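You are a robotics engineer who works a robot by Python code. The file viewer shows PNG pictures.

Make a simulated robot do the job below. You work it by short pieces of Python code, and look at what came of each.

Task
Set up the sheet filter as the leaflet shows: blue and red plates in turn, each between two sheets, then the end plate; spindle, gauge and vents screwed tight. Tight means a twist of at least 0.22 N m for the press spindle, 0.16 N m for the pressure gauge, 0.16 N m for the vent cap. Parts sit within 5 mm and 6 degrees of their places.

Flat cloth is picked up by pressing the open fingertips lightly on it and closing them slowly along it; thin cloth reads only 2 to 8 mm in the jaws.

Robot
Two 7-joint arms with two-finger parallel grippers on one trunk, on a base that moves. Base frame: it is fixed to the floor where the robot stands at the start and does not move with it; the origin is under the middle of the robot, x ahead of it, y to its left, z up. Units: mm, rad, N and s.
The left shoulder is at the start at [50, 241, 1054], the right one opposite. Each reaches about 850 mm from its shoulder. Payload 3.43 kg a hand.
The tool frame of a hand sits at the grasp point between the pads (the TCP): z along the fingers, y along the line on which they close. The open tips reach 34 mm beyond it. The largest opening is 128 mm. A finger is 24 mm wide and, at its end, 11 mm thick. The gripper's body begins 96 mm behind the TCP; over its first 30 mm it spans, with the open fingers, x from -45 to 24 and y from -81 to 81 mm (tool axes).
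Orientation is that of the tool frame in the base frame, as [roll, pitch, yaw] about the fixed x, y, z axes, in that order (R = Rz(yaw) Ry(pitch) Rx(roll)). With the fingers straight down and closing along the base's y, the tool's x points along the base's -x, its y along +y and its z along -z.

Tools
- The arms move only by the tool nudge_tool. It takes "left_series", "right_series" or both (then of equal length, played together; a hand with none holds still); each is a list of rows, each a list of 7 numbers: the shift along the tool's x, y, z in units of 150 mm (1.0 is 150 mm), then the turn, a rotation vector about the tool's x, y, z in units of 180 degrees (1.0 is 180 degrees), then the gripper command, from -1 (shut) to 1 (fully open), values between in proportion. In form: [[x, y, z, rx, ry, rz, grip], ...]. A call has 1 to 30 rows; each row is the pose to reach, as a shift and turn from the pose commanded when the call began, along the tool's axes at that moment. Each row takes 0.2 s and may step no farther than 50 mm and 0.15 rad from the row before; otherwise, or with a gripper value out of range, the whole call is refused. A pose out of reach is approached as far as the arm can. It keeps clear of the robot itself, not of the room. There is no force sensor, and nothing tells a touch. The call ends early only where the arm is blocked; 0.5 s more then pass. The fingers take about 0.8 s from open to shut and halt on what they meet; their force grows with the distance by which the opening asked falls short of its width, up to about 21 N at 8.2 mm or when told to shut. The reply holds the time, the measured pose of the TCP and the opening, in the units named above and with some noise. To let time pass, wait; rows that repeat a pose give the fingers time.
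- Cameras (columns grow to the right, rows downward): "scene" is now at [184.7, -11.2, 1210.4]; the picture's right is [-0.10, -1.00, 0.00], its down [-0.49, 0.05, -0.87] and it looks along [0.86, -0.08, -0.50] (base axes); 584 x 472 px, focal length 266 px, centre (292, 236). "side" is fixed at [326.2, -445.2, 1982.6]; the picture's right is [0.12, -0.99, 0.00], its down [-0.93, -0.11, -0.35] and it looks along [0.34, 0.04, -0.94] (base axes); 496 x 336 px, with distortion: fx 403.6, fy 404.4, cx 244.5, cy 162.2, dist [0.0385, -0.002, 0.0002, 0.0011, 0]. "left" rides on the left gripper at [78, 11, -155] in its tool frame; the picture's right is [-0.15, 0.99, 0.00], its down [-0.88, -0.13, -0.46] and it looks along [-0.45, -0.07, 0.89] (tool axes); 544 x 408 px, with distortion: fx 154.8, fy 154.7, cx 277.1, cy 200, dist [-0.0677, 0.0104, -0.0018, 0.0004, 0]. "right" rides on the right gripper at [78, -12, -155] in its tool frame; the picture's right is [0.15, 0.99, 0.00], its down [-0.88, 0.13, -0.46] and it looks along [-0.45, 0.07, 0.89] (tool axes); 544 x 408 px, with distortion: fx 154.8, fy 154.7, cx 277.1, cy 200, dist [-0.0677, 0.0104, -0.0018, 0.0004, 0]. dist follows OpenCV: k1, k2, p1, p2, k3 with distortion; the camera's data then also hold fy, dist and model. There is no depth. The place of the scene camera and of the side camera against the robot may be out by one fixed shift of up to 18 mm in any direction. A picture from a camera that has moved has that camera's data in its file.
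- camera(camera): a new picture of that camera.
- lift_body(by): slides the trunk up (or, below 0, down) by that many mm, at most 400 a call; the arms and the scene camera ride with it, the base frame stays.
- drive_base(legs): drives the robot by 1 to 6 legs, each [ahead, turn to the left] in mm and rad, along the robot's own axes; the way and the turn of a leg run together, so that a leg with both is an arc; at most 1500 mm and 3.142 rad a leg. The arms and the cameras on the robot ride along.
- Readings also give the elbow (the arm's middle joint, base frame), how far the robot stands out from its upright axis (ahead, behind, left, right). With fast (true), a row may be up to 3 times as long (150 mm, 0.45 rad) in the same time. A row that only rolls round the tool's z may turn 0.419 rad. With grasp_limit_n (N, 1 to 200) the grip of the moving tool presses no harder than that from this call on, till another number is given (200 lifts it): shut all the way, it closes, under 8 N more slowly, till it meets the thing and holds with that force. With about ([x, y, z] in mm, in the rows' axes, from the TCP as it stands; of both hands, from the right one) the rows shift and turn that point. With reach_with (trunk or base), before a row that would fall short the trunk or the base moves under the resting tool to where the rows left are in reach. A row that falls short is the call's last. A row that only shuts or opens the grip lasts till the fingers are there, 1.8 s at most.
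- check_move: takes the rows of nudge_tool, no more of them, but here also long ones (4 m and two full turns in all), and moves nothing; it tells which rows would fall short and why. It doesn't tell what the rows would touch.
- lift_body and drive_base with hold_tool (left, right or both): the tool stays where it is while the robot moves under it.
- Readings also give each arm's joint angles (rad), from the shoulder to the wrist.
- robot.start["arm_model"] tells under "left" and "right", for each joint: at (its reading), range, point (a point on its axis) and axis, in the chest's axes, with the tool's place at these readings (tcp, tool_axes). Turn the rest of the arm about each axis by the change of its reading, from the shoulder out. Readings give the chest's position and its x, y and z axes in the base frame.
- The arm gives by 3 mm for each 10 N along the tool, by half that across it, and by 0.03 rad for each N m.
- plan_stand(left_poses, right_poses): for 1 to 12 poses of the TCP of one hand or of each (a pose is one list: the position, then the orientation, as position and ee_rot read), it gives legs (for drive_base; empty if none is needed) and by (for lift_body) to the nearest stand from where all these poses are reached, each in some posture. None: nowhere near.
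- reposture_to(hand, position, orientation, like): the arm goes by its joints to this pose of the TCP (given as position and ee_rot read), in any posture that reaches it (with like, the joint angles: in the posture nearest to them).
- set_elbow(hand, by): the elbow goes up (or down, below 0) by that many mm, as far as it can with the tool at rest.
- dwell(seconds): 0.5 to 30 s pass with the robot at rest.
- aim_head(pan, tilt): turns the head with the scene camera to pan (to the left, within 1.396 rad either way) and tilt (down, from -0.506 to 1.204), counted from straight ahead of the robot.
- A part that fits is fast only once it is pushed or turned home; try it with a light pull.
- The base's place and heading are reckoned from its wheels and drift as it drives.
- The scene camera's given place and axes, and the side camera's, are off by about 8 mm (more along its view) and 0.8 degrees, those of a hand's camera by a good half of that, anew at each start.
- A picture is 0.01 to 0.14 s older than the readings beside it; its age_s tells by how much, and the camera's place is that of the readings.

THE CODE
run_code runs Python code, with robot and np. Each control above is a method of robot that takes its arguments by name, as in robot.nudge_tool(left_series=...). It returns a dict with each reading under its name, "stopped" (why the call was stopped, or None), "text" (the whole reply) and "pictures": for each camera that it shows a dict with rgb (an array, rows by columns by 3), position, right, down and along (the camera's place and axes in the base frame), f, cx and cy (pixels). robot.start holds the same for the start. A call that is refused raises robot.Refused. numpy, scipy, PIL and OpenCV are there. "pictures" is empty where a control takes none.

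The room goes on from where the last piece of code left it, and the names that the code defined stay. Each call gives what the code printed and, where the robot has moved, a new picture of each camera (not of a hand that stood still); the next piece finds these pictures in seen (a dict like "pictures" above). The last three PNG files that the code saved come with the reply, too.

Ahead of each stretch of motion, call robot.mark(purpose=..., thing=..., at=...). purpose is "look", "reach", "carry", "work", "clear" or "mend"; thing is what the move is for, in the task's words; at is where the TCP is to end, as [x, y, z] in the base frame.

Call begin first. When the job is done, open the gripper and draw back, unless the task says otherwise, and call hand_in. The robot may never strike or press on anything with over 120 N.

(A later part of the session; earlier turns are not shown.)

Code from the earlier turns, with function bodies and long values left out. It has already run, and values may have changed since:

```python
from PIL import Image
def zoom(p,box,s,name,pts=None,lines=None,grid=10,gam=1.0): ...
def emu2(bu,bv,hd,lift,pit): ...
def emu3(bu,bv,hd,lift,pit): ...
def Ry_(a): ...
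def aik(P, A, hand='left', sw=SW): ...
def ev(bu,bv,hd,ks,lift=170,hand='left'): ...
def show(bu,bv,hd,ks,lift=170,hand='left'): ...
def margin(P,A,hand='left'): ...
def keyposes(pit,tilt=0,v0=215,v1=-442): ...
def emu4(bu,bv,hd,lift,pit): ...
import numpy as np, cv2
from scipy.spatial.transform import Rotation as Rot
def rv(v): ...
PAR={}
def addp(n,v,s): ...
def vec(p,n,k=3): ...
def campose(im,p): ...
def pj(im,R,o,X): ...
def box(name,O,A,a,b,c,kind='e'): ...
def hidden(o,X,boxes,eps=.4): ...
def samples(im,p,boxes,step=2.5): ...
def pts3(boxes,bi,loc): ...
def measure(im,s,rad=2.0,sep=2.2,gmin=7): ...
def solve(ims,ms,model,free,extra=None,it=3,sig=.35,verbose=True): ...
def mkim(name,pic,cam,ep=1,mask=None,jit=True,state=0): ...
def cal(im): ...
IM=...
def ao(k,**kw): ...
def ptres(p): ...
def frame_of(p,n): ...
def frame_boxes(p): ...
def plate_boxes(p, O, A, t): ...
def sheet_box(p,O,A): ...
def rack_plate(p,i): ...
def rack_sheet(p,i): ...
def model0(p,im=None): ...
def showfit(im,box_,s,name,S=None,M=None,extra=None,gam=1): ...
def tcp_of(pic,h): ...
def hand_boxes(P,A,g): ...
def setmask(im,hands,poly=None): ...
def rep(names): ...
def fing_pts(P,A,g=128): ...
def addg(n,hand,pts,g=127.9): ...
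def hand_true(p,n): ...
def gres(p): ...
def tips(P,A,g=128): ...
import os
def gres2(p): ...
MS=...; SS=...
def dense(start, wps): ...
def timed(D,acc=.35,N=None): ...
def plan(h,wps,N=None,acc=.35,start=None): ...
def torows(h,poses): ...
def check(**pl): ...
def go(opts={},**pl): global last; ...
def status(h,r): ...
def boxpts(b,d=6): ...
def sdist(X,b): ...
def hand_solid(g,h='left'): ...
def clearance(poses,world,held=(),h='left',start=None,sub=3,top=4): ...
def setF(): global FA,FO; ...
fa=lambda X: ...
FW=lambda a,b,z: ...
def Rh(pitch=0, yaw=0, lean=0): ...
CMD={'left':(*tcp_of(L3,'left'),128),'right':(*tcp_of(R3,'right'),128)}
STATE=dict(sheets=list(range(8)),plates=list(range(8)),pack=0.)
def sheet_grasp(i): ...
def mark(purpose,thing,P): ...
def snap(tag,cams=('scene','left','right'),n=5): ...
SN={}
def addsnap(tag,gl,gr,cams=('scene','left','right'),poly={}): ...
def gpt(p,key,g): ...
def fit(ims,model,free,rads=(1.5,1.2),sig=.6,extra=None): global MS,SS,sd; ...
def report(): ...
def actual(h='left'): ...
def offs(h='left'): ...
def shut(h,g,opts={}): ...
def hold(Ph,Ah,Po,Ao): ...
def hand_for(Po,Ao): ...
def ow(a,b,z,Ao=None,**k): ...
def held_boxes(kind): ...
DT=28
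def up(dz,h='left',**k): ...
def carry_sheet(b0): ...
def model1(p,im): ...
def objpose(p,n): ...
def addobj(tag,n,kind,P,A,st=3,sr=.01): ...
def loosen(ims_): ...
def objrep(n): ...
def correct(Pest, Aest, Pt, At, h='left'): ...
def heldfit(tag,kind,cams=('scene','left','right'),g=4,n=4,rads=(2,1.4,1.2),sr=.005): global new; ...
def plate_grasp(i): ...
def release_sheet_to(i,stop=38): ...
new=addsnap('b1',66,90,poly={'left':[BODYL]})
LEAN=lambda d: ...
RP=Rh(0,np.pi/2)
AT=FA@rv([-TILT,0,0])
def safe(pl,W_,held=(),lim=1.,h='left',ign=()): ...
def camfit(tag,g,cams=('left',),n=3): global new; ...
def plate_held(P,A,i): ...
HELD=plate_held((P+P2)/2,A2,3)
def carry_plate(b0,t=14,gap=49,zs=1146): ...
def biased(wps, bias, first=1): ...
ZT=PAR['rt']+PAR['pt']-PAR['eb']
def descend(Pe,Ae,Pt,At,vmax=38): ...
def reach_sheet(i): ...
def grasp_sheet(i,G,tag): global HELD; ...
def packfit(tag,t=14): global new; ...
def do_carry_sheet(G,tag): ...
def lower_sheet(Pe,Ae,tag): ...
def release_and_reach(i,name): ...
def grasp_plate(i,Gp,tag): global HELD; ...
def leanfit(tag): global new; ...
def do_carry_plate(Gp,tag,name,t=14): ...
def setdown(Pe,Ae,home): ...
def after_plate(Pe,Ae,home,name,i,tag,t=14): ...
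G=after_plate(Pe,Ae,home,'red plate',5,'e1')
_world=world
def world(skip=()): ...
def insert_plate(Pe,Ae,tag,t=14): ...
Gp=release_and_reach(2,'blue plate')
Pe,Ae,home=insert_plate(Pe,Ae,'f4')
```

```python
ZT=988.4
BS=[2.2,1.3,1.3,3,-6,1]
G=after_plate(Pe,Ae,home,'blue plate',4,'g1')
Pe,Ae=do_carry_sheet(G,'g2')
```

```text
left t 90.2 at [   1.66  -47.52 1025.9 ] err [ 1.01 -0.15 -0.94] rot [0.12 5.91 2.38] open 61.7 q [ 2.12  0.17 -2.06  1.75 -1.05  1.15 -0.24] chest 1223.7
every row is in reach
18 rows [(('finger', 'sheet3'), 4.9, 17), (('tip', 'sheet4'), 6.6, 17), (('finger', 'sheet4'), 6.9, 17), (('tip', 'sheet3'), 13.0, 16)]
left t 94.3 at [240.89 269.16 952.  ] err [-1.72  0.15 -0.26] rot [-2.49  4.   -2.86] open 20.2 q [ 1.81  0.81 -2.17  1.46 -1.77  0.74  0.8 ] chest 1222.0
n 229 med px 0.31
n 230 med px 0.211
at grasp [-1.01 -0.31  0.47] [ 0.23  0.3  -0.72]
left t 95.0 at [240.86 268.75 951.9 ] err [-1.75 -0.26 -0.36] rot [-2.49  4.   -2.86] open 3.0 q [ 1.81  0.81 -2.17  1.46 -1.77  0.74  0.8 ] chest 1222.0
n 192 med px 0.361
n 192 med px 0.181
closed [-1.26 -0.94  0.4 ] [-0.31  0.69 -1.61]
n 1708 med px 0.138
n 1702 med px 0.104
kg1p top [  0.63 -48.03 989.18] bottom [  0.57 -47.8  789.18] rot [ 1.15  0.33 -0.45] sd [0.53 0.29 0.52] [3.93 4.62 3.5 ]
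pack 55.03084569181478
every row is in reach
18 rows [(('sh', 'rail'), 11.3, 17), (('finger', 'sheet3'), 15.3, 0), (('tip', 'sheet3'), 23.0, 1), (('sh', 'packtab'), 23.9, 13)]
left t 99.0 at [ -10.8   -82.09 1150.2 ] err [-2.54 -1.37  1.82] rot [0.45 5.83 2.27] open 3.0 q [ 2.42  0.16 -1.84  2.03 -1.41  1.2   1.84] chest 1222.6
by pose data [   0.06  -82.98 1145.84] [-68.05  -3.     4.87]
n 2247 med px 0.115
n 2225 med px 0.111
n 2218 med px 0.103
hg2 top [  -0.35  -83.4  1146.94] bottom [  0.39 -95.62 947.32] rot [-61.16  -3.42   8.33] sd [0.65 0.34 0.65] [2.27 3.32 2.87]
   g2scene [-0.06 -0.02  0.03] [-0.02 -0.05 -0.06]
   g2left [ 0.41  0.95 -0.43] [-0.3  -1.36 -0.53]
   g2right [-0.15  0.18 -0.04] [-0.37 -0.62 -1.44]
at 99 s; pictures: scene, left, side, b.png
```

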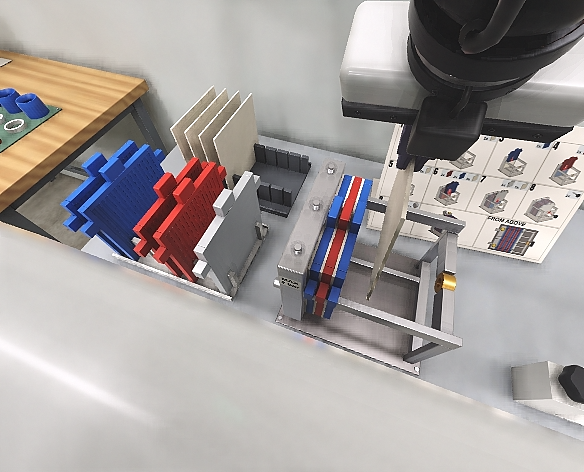

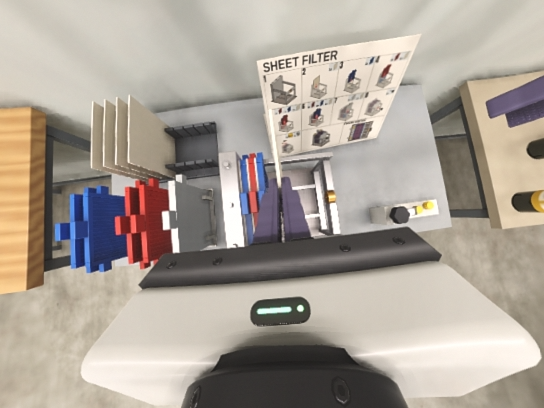

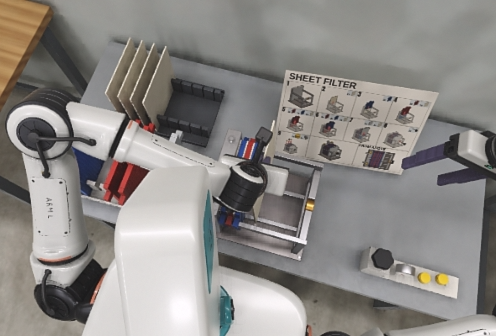

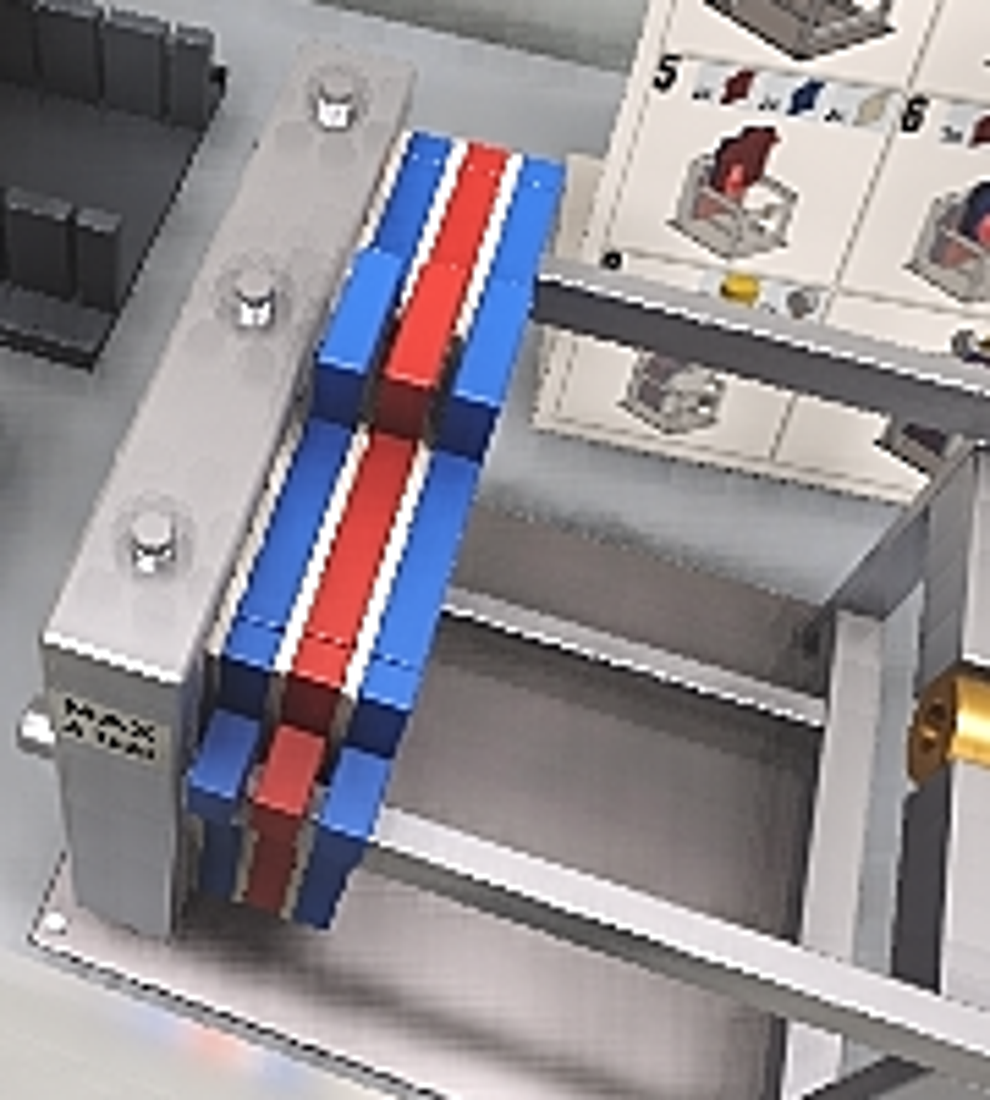

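```python
def blend(Pe,Ae):
    # across the sheet trust the arm's readings as much as the thin edge in the pictures
    P,A=actual();Pn,An=P+A@HELD[0],A@HELD[1];w=Rot.from_matrix(An@Ae.T).as_rotvec()@FA;d=(Pn-Pe)@FA
    return Pe+FA@np.array([0,d[1]*.4,0]),FA@rv([w[0]*.6,0,w[2]*.6])@FA.T@Ae
BPG=[3,.8,.3,0,-2,0]
lower_sheet(*blend(Pe,Ae),'g3')
Gp=release_and_reach(5,'red plate')
grasp_plate(5,Gp,'h1')
leanfit('h2')
```

```text
left t 101.0 at [-11.85 -81.25 993.  ] err [-3.95 -0.79  2.94] rot [-1.45 -1.59  1.42] open 3.0 q [ 2.18 -0.04 -2.12  2.13 -1.88  1.02  2.28] chest 1221.5
by pose data [ -2.04 -82.56 989.5 ] [-78.    -4.03  -5.38]
n 1936 med px 0.129
n 1994 med px 0.107
n 1990 med px 0.103
hg3 top [ -1.92 -81.6  989.12] bottom [ -1.12 -97.55 789.76] rot [-79.78  -4.25  -5.57] sd [0.88 0.4  1.18] [3.59 4.62 4.33]
   g3left [ 0.26 -0.21 -1.38] [-1.93 -0.09 -0.51]
   g3right [0.03 0.55 0.23] [ 0.43 -1.49 -1.07]
   g3scene [ 0.01 -0.03 -0.02] [-0.05 -0.03 -0.01]
every row is in reach
17 rows [(('finger', 'packtab'), -0.8, 0), (('finger', 'pack'), 1.6, 0), (('tip', 'pl5'), 4.2, 16), (('tip', 'packtab'), 7.6, 2)]
Traceback (most recent call last):
  File "code51", line 8, in <module>
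    Gp=release_and_reach(5,'red plate')
  File "code45", line 14, in release_and_reach
    pl=plan('left',biased(w,BPG,2));print(check(left=pl));safe(pl,world(),lim=-.5)
                                                          ~~~~^^^^^^^^^^^^^^^^^^^^
  File "code38", line 5, in safe
    if c and c[0][1]<lim: raise RuntimeError('too close')
                          ^^^^^^^^^^^^^^^^^^^^^^^^^^^^^^^
RuntimeError: too close
at 101 s; pictures: scene, left, side
```

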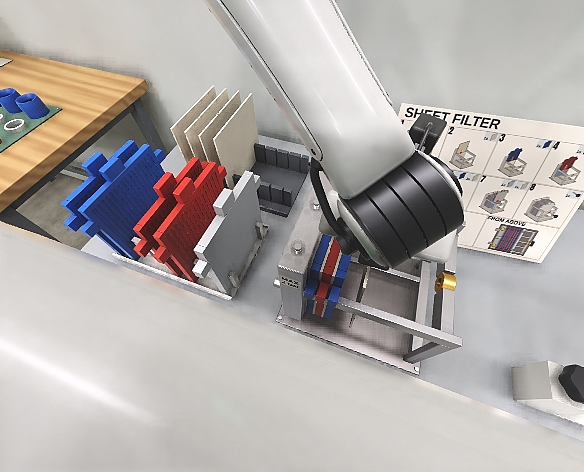

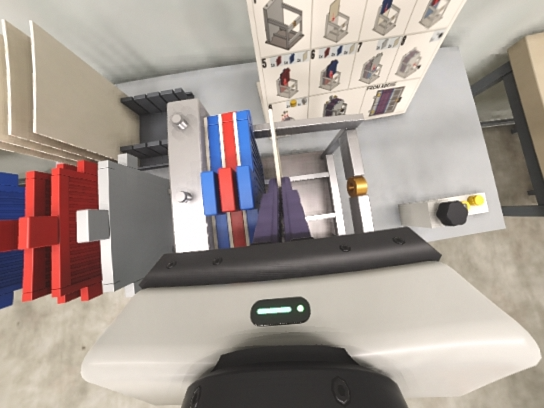

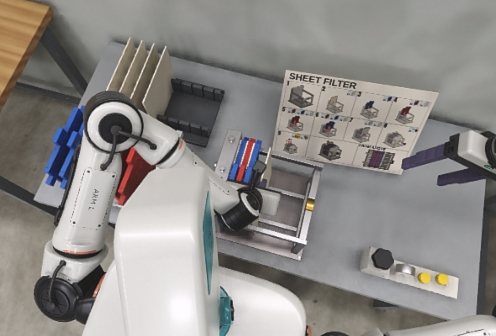

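```python
def release_and_reach(i,name):
    Gp=plate_grasp(i);P0,A0,_=CMD['left'];P1=P0+FA@np.array([0,-1.,0]);ax=np.array([0,0,1.])
    w=[dict(P=P1+ax*42,A=A0,g=9,v=30),dict(P=P1+ax*100,g=9,r=40),dict(P=Gp+FA@np.array([0,-15,105.]),g=66,r=55),dict(P=Gp+[0,0,36],A=RP,g=66,r=10),dict(P=Gp,A=RP,g=66,v=22)]
    pl=plan('left',biased(w,BPG,2));print(check(left=pl));safe(pl,world(),lim=-1)
    mark('clear','filter sheet',P0+ax*90);go(left=[(P0,A0,9)])
    mark('reach',name,Gp);go(left=pl);return Gp
def lower_sheet(Pe,Ae,tag):
    bt=-DT-STATE['pack']-.8
    assert abs(fa(Pe)[0])<6 and abs(fa(Pe+Ae@[0,0,-200.])[0])<7
    ez=Pe[2]-(CMD['left'][0]+CMD['left'][1]@HELD[0])[2];print('ez',ez)
    pl=plan('left',descend(Pe,Ae,FW(.3,bt,989.3+.6*ez),AT));go(left=pl)
    Pe,Ae=heldfit(tag,'s',cams=('left','right','scene'),n=3)
    top=fa(Pe);bot=fa(Pe+Ae@[0,0,-200.])
    assert abs(bot[2]-789.6)<2.6 and abs(bot[0])<3 and top[1]-bot[1]>10 and top[1]<bt+3,(top,bot)
    STATE['foot']=float(-bot[1]+2.2)
Gp=release_and_reach(5,'red plate')
grasp_plate(5,Gp,'h1')
leanfit('h2')
```

```text
every row is in reach
17 rows [(('finger', 'packtab'), -0.6, 0), (('finger', 'pack'), 1.8, 0), (('tip', 'pl5'), 4.2, 16), (('tip', 'tab5'), 8.5, 15)]
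left t 101.7 at [-12.11 -79.67 990.5 ] err [-4.21  0.79  0.44] rot [-1.54  0.4   1.43] open 8.2 q [ 2.18 -0.04 -2.13  2.13 -1.89  1.02  2.29] chest 1223.1
left t 105.5 at [-13.03 265.85 984.4 ] err [-1.06 -0.77 -1.26] rot [ 1.    5.59 -1.37] open 66.1 q [ 2.06  1.18 -2.16  2.06 -1.47  1.38 -0.76] chest 1226.1
n 715 med px 0.174
n 686 med px 0.164
at grasp [ 1.64 -0.25 -0.54] [ 3.53  7.51 -0.84]
left t 106.8 at [-15.81 265.49 984.4 ] err [-2.45 -1.34 -1.26] rot [1.   4.59 0.63] open 43.7 q [ 2.06  1.19 -2.16  2.07 -1.48  1.38 -0.76] chest 1226.1
n 711 med px 0.136
n 676 med px 0.108
closed [-0.1   0.19 -0.24] [ 2.57  5.1  -0.34]
n 1276 med px 0.138
n 1253 med px 0.118
kh2 top [ -0.99 -56.33 985.72] bottom [ -0.95 -95.42 789.57] rot [-196.75   -0.27   -0.8 ] sd [0.86 0.38 1.08] [3.16 8.03 4.14]
foot 97.46127414055395 pack 55.03084569181478
at 107 s; pictures: scene, left, side, a.png
```

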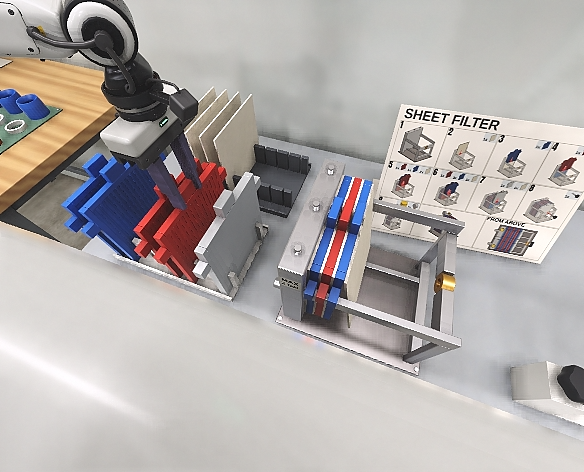

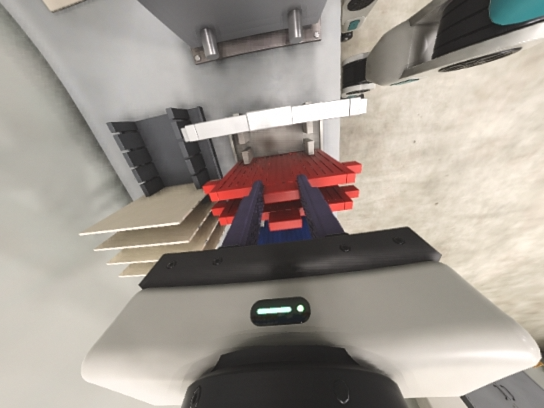

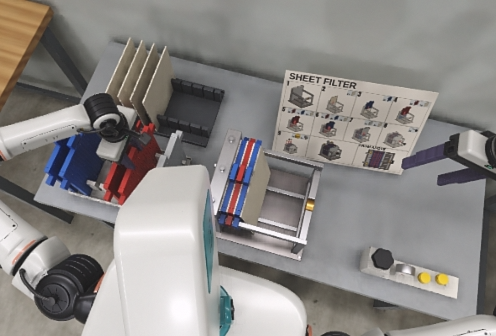

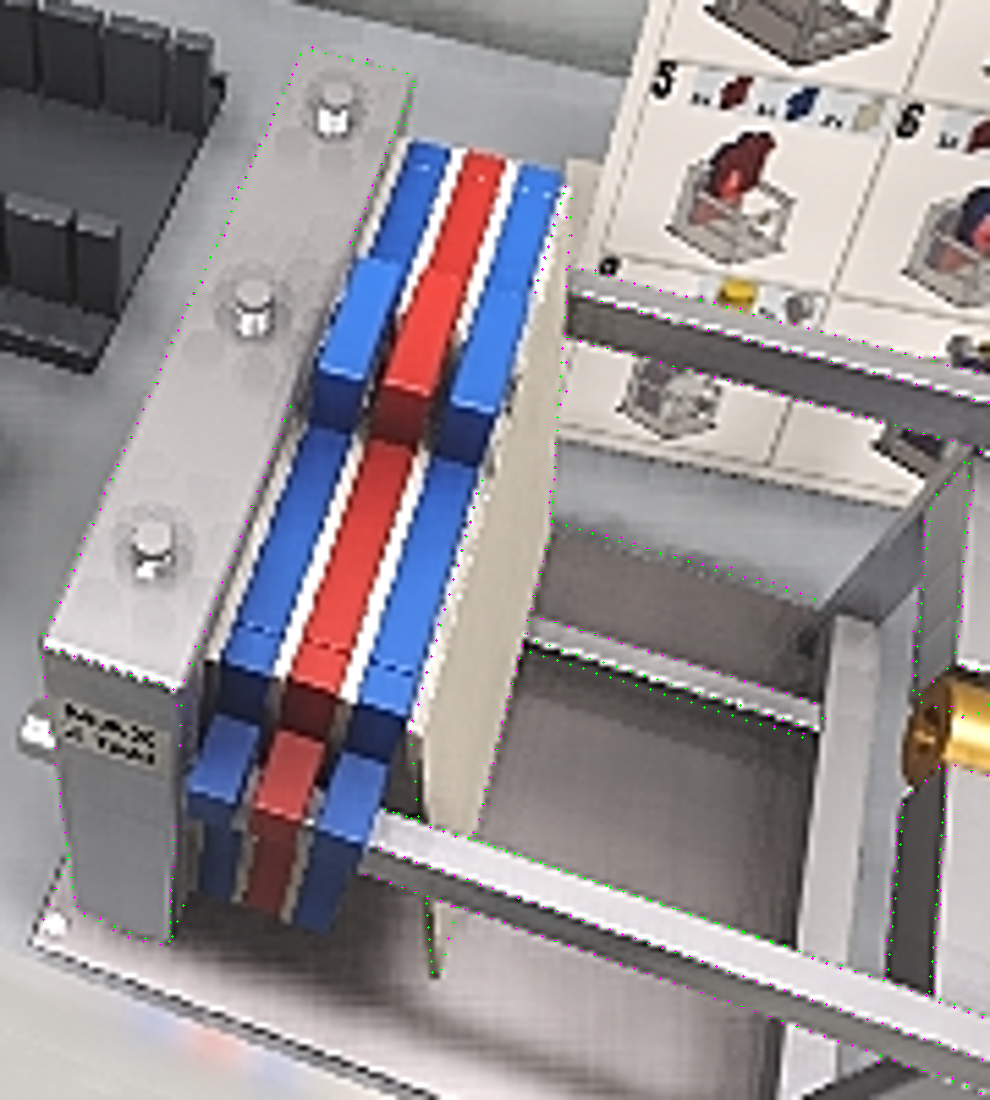

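```python
Pe,Ae=do_carry_plate(Gp,'h3','red plate')
Pe,Ae,home=insert_plate(Pe,Ae,'h4')
```

```text
every row is in reach
19 rows [(('pl', 'rail'), 10.9, 18), (('pl', 'packtab'), 17.1, 14), (('pl', 'stud'), 19.3, 12), (('tip', 'tab4'), 25.6, 0)]
left t 111.1 at [  -0.84 -114.91 1181.2 ] err [-2.14 -1.14 -0.56] rot [-3.56  4.59  0.63] open 43.7 q [ 2.25  0.   -1.8   1.36 -0.86  1.53 -0.31] chest 1222.9
by pose data [  -1.43 -113.15 1144.31] [-0.98  4.37 -1.32]
n 1895 med px 0.145
n 1899 med px 0.129
n 1889 med px 0.105
hh3 top [  -0.36 -112.1  1143.58] bottom [  -0.26 -112.38  943.58] rot [-1.4 -0.5  1. ] sd [0.35 0.22 0.41] [1.43 2.15 1.42]
   h3scene [0.01 0.1  0.01] [-0.04 -0.06 -0.04]
   h3left [ 0.54  0.44 -0.83] [1.65 1.28 0.74]
   h3right [-0.09 -0.02  0.63] [ 1.14 -2.39 -1.06]
ea -1.735854181242894
left t 113.8 at [   0.23  -68.42 1029.6 ] err [-1.38 -2.46 -0.27] rot [-7.96  4.1   0.63] open 43.7 q [ 2.09  0.12 -2.02  1.7  -1.06  1.18 -0.23] chest 1222.8
by pose data [ -0.63 -66.13 993.11] [-5.83  5.07 -2.61]
n 2006 med px 0.161
n 1997 med px 0.128
n 1983 med px 0.115
hh4 top [  0.15 -65.66 992.12] bottom [ -0.23 -66.94 792.12] rot [-6.37  1.87 -1.88] sd [0.52 0.33 0.57] [2.9  4.53 3.1 ]
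   h4scene [-0.    0.03  0.01] [-0.02  0.02  0.  ]
   h4left [ 0.94  0.62 -1.4 ] [-0.63 -0.62  1.02]
   h4right [-0.19  0.15  0.58] [-0.14 -2.01 -0.62]
home -66.03084569181479
at 114 s; pictures: scene, left, side, b.png
```

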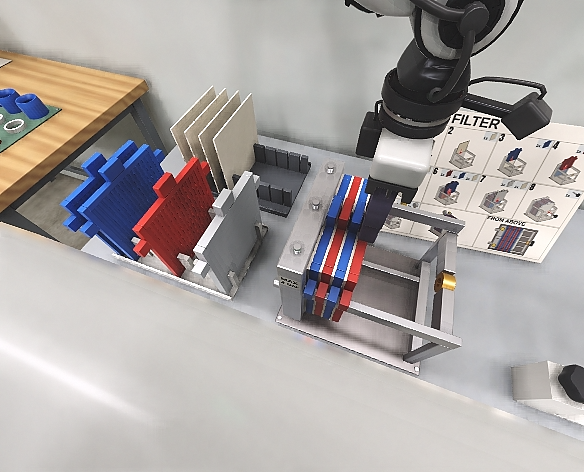

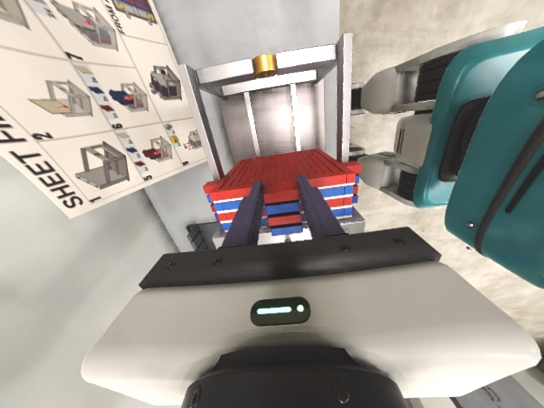

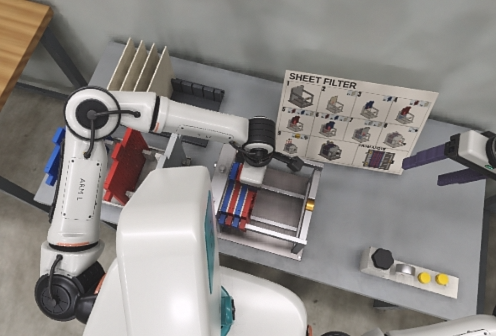

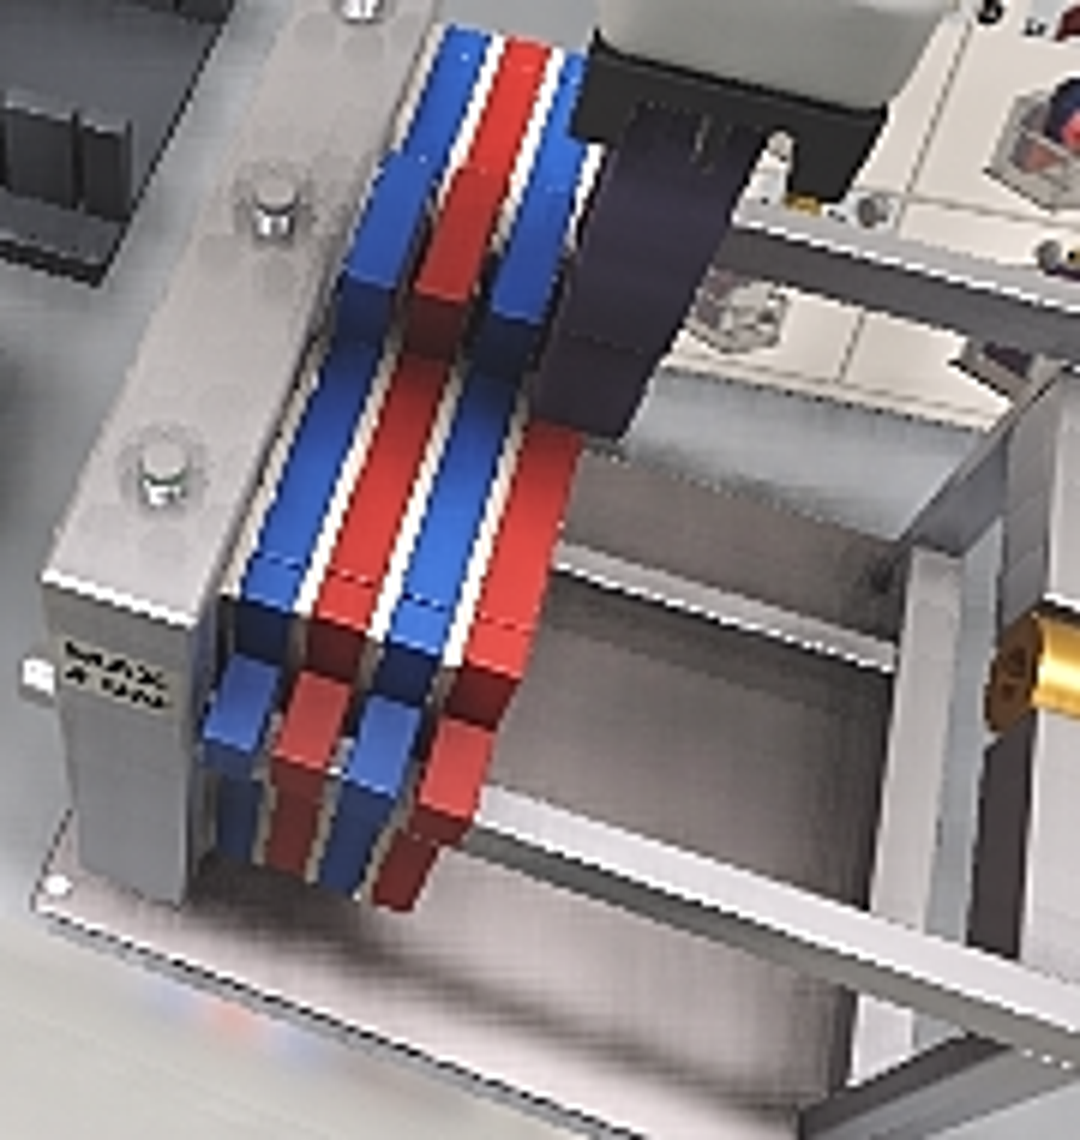

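```python
ZT=988.8
G=after_plate(Pe,Ae,home,'red plate',3,'i1')
Pe,Ae=do_carry_sheet(G,'i2')
```

```text
left t 114.6 at [  -0.75  -67.37 1026.1 ] err [-2.25 -0.44 -0.25] rot [ 0.03 -1.09 -1.38] open 61.7 q [ 2.09  0.12 -2.02  1.7  -1.06  1.18 -0.22] chest 1224.2
every row is in reach
18 rows [(('finger', 'sheet2'), 4.9, 17), (('tip', 'sheet3'), 6.6, 16), (('finger', 'sheet3'), 6.9, 17), (('tip', 'sheet2'), 13.0, 16)]
left t 118.5 at [240.21 307.86 949.9 ] err [-2.4   0.92 -2.36] rot [-0.8   2.    2.19] open 20.5 q [ 1.78  0.89 -2.15  1.42 -1.72  0.72  0.67] chest 1224.1
n 188 med px 0.242
n 186 med px 0.187
at grasp [-2.42  0.94 -0.16] [ 0.13 -1.51  0.28]
left t 119.3 at [239.12 307.07 950.5 ] err [-3.49  0.13 -1.76] rot [-6.9   3.   -3.59] open 3.0 q [ 1.78  0.89 -2.15  1.42 -1.72  0.72  0.67] chest 1224.1
n 153 med px 0.276
n 151 med px 0.221
closed [-1.47  0.16 -0.36] [-3.19  1.74 -1.19]
n 1546 med px 0.148
n 1540 med px 0.111
ki1p top [  0.69 -65.82 989.26] bottom [  0.78 -66.12 789.26] rot [-1.47 -0.44  1.28] sd [0.51 0.27 0.5 ] [4.46 4.34 3.25]
pack 72.82179795011974
every row is in reach
19 rows [(('sh', 'rail'), 11.3, 18), (('finger', 'sheet2'), 15.2, 0), (('tip', 'sheet2'), 23.0, 1), (('sh', 'packtab'), 23.8, 14)]
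left t 123.5 at [  -8.7  -100.39 1146.4 ] err [-0.23 -1.83 -1.23] rot [-3.31 -5.41  2.7 ] open 3.0 q [ 2.42  0.1  -1.85  1.99 -1.41  1.18  1.86] chest 1223.8
by pose data [   3.2   -98.99 1144.48] [-72.15 -13.81   3.18]
n 1884 med px 0.138
n 1885 med px 0.115
n 1879 med px 0.104
hi2 top [   2.56  -99.1  1144.18] bottom [   5.4  -113.23  944.7 ] rot [-70.7  -14.15   2.2 ] sd [0.74 0.4  1.35] [2.36 4.06 3.07]
   i2scene [0.01 0.05 0.04] [-0.03 -0.02 -0.04]
   i2left [-0.69 -0.55 -0.61] [ 0.57 -3.01  0.33]
   i2right [-0.06  0.25  0.25] [-0.39 -1.2  -1.84]
at 124 s; pictures: scene, left, side, b.png
```

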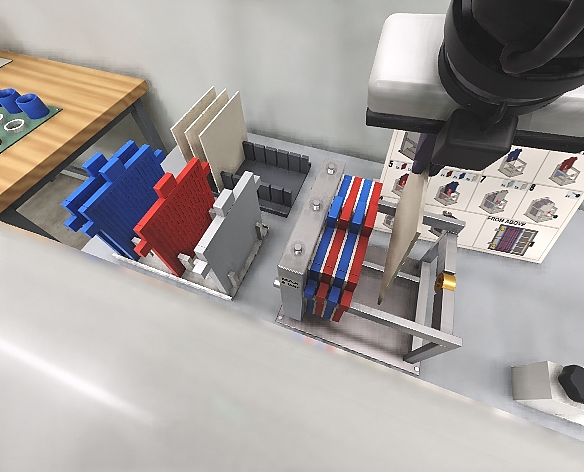

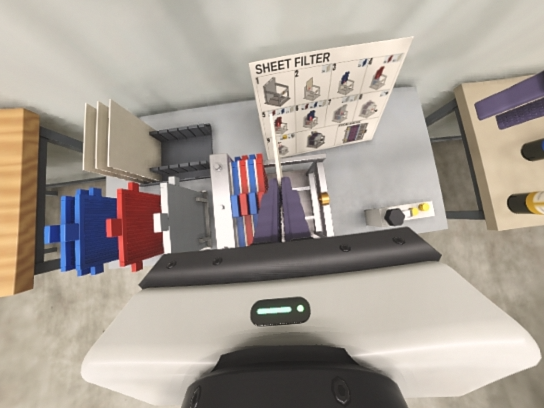

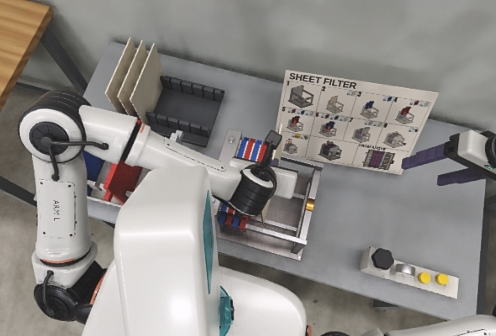

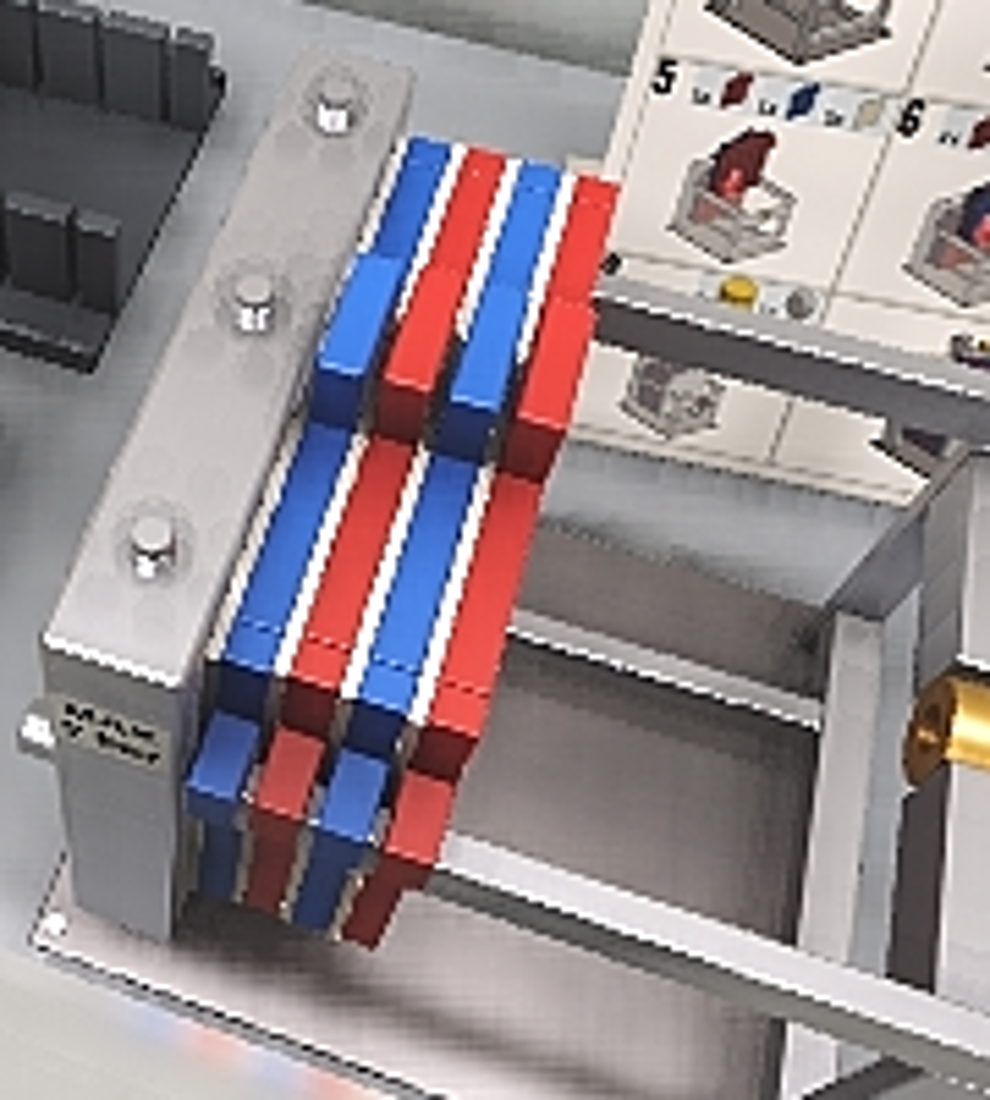

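```python
def approach_sheet(Pe,Ae,tag):
    bt=-DT-STATE['pack']-.8
    P1,A1=correct(Pe,Ae,FW(.4,bt,1137.5),FA@rv([0,-.002,0])@FA.T@AT)
    go(left=plan('left',[dict(P=P1,A=A1,v=8)]))
    return heldfit(tag,'s',n=3)
Pe,Ae=approach_sheet(*blend(Pe,Ae),'i2b')
showfit(new[2],(320,70,450,200),8,'a.png',SS[2],MS[2])
```

```text
left t 124.4 at [ -11.91 -100.62 1144.8 ] err [-1.32  0.48  3.71] rot [ -0.66 -18.26  -0.39] open 3.0 q [ 2.42  0.09 -1.85  1.99 -1.42  1.18  1.87] chest 1224.0
by pose data [  -2.05 -102.22 1142.04] [-70.53 -12.36  -2.66]
n 1889 med px 0.153
n 1881 med px 0.11
n 1887 med px 0.107
hi2b top [   0.35 -100.52 1140.57] bottom [   3.9  -113.26  941.01] rot [-63.69 -17.88  -2.51] sd [0.81 0.4  1.48] [2.34 4.34 3.06]
   i2bscene [-0.03  0.08  0.02] [-0.02 -0.   -0.08]
   i2bleft [ 0.04  0.72 -0.34] [-1.44 -0.93  1.54]
   i2bright [-0.34  0.14  0.04] [-1.4  -1.08 -0.54]
at 124 s; pictures: scene, left, side, a.png
```

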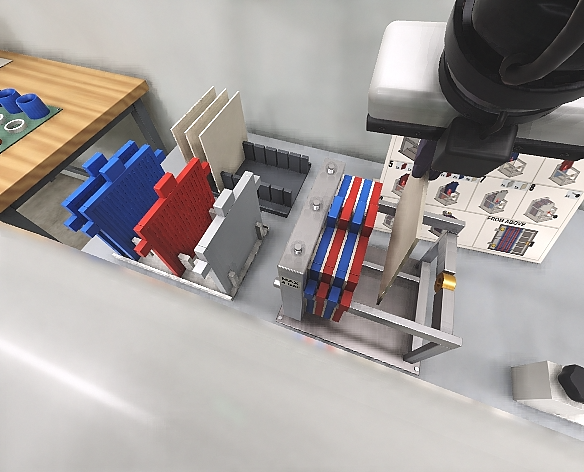

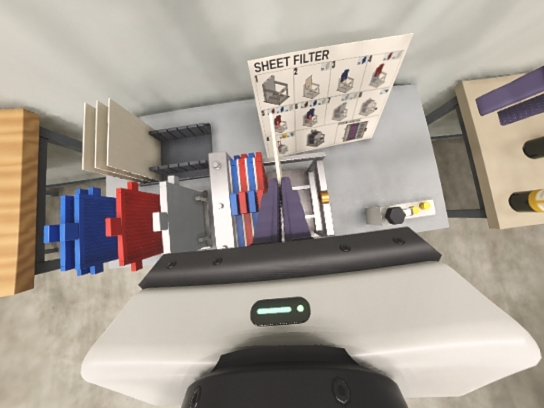

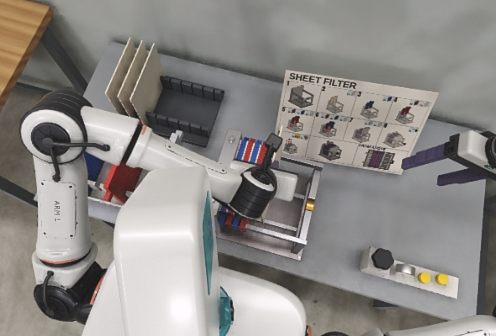

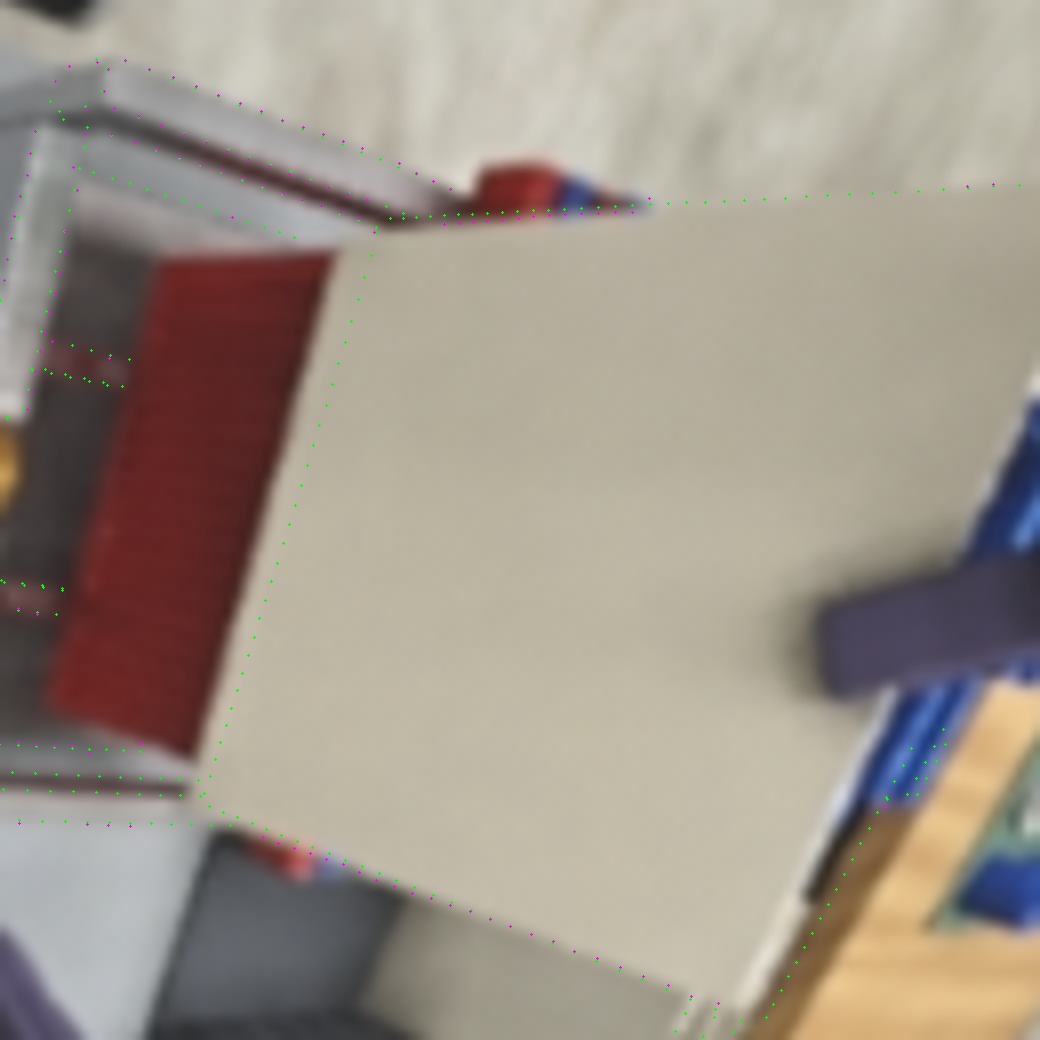

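```python
a=[]
for t in('g2','i1','i1c','i2','i2b'):
    zoom(SN[t]['pics']['left'],(250,95,310,250),4.6,'t.png',grid=10);a.append(np.array(Image.open('t.png')))
Image.fromarray(np.hstack(a)).save('a.png')
a=[]
for t in('g2','i2','i2b'):
    zoom(SN[t]['pics']['scene'],(345,140,450,325),4.4,'t.png',grid=10);a.append(np.array(Image.open('t.png')))
Image.fromarray(np.hstack(a)).save('b.png')
a=[]
for t in('g2','i2','i2b'):
    zoom(SN[t]['pics']['right'],(330,80,480,210),3.2,'t.png',grid=10);a.append(np.array(Image.open('t.png')))
Image.fromarray(np.hstack(a)).save('c.png');os.remove('t.png')
```

```text
at 124 s; pictures: a.png, b.png, c.png
```

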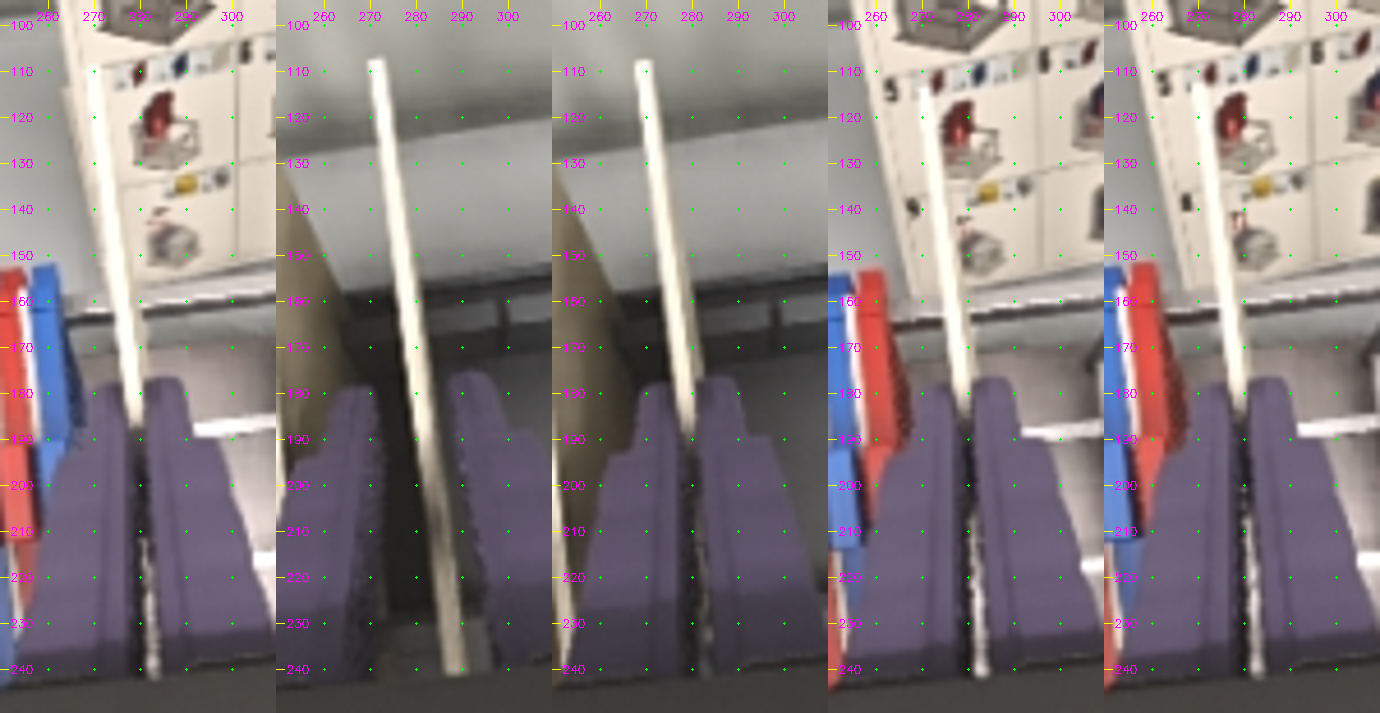

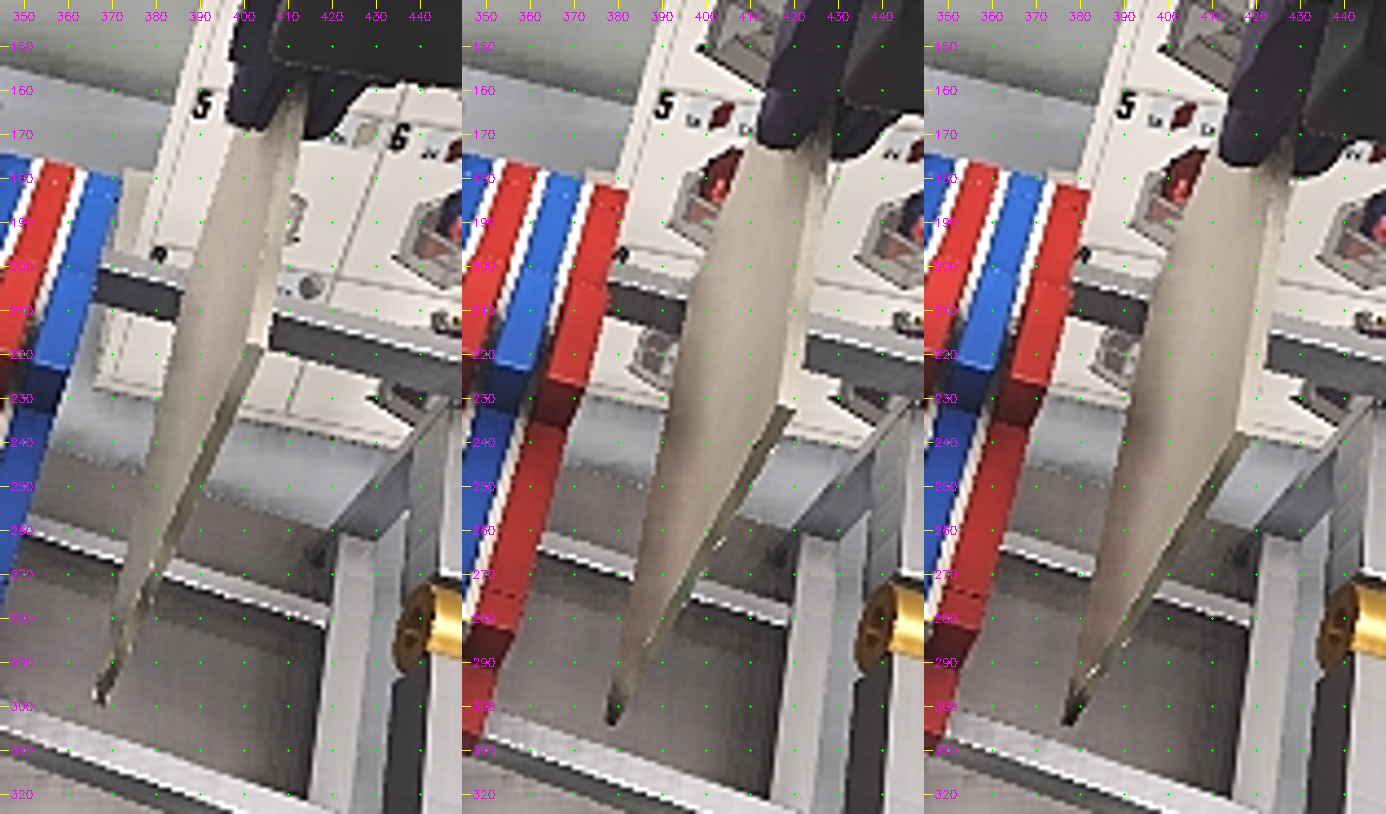

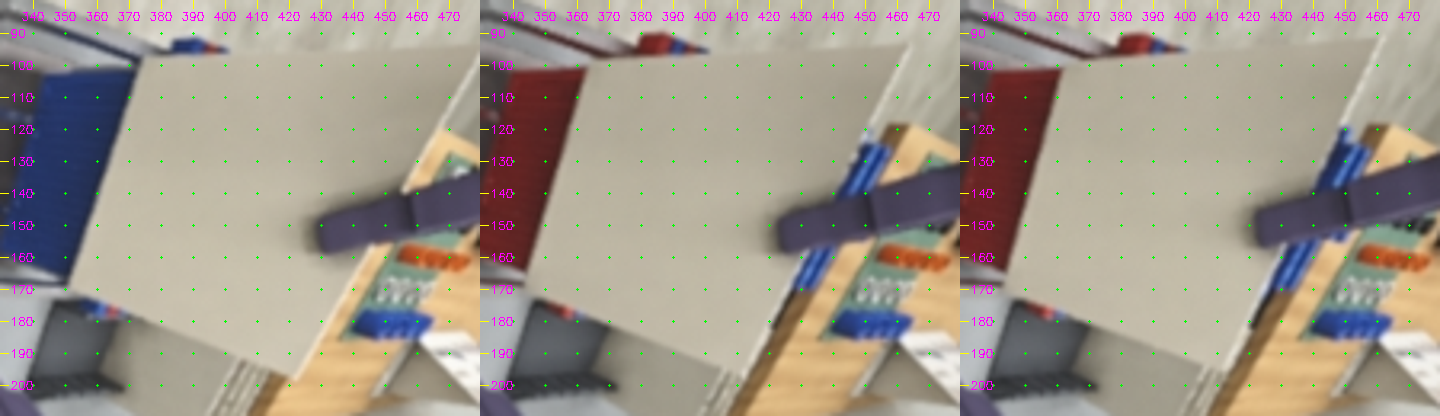

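```python
for t in('i2','i2b'):
    new=[IM[t+c] for c in('scene','left','right')];P,A=tcp_of(SN[t]['pics']['left'],'left')
    fr=addobj(t,'h'+t,'s',P+A@HELD[0]+[0,0,-11],A@HELD[1],4,.02)+loosen(new)
    fit(new,model1,fr,(3,2,1.4,1.2));objrep('h'+t)
    Pe,Ae=objpose(PAR,'h'+t);print('corners',fa(Pe+Ae@[100,0,-200.]),fa(Pe+Ae@[-100,0,-200.]),'in hand',hold(P,A,Pe,Ae)[0],HELD[0],Rot.from_matrix(hold(P,A,Pe,Ae)[1]@HELD[1].T).as_rotvec()*1000)
showfit(new[2],(320,70,480,210),7,'a.png',SS[2],MS[2])
showfit(new[0],(345,140,450,325),6,'b.png',SS[0],MS[0])
```

```text
n 1947 med px 0.119
n 1934 med px 0.109
n 1920 med px 0.105
n 1912 med px 0.102
hi2 top [   2.14  -99.64 1132.72] bottom [   6.17 -115.13  933.36] rot [-77.58 -19.97   5.36] sd [0.77 0.37 0.86] [2.53 6.03 3.48]
corners [ 106.14 -114.52  935.34] [ -93.81 -115.75  931.39] in hand [ 0.71 -0.2  18.48] [7.89 0.   9.08] [-3.59  6.22 -4.54]
n 1961 med px 0.127
n 1942 med px 0.114
n 1929 med px 0.109
n 1925 med px 0.103
hi2b top [  -1.32 -101.07 1130.32] bottom [   6.47 -114.85  930.95] rot [-69.02 -38.95   1.07] sd [0.79 0.35 0.8 ] [2.51 6.01 3.46]
corners [ 106.4  -114.61  934.84] [ -93.45 -115.1   927.06] in hand [ 2.33 -1.98 19.3 ] [7.89 0.   9.08] [ 2.78 26.7  -1.56]
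at 124 s; pictures: a.png, b.png
```

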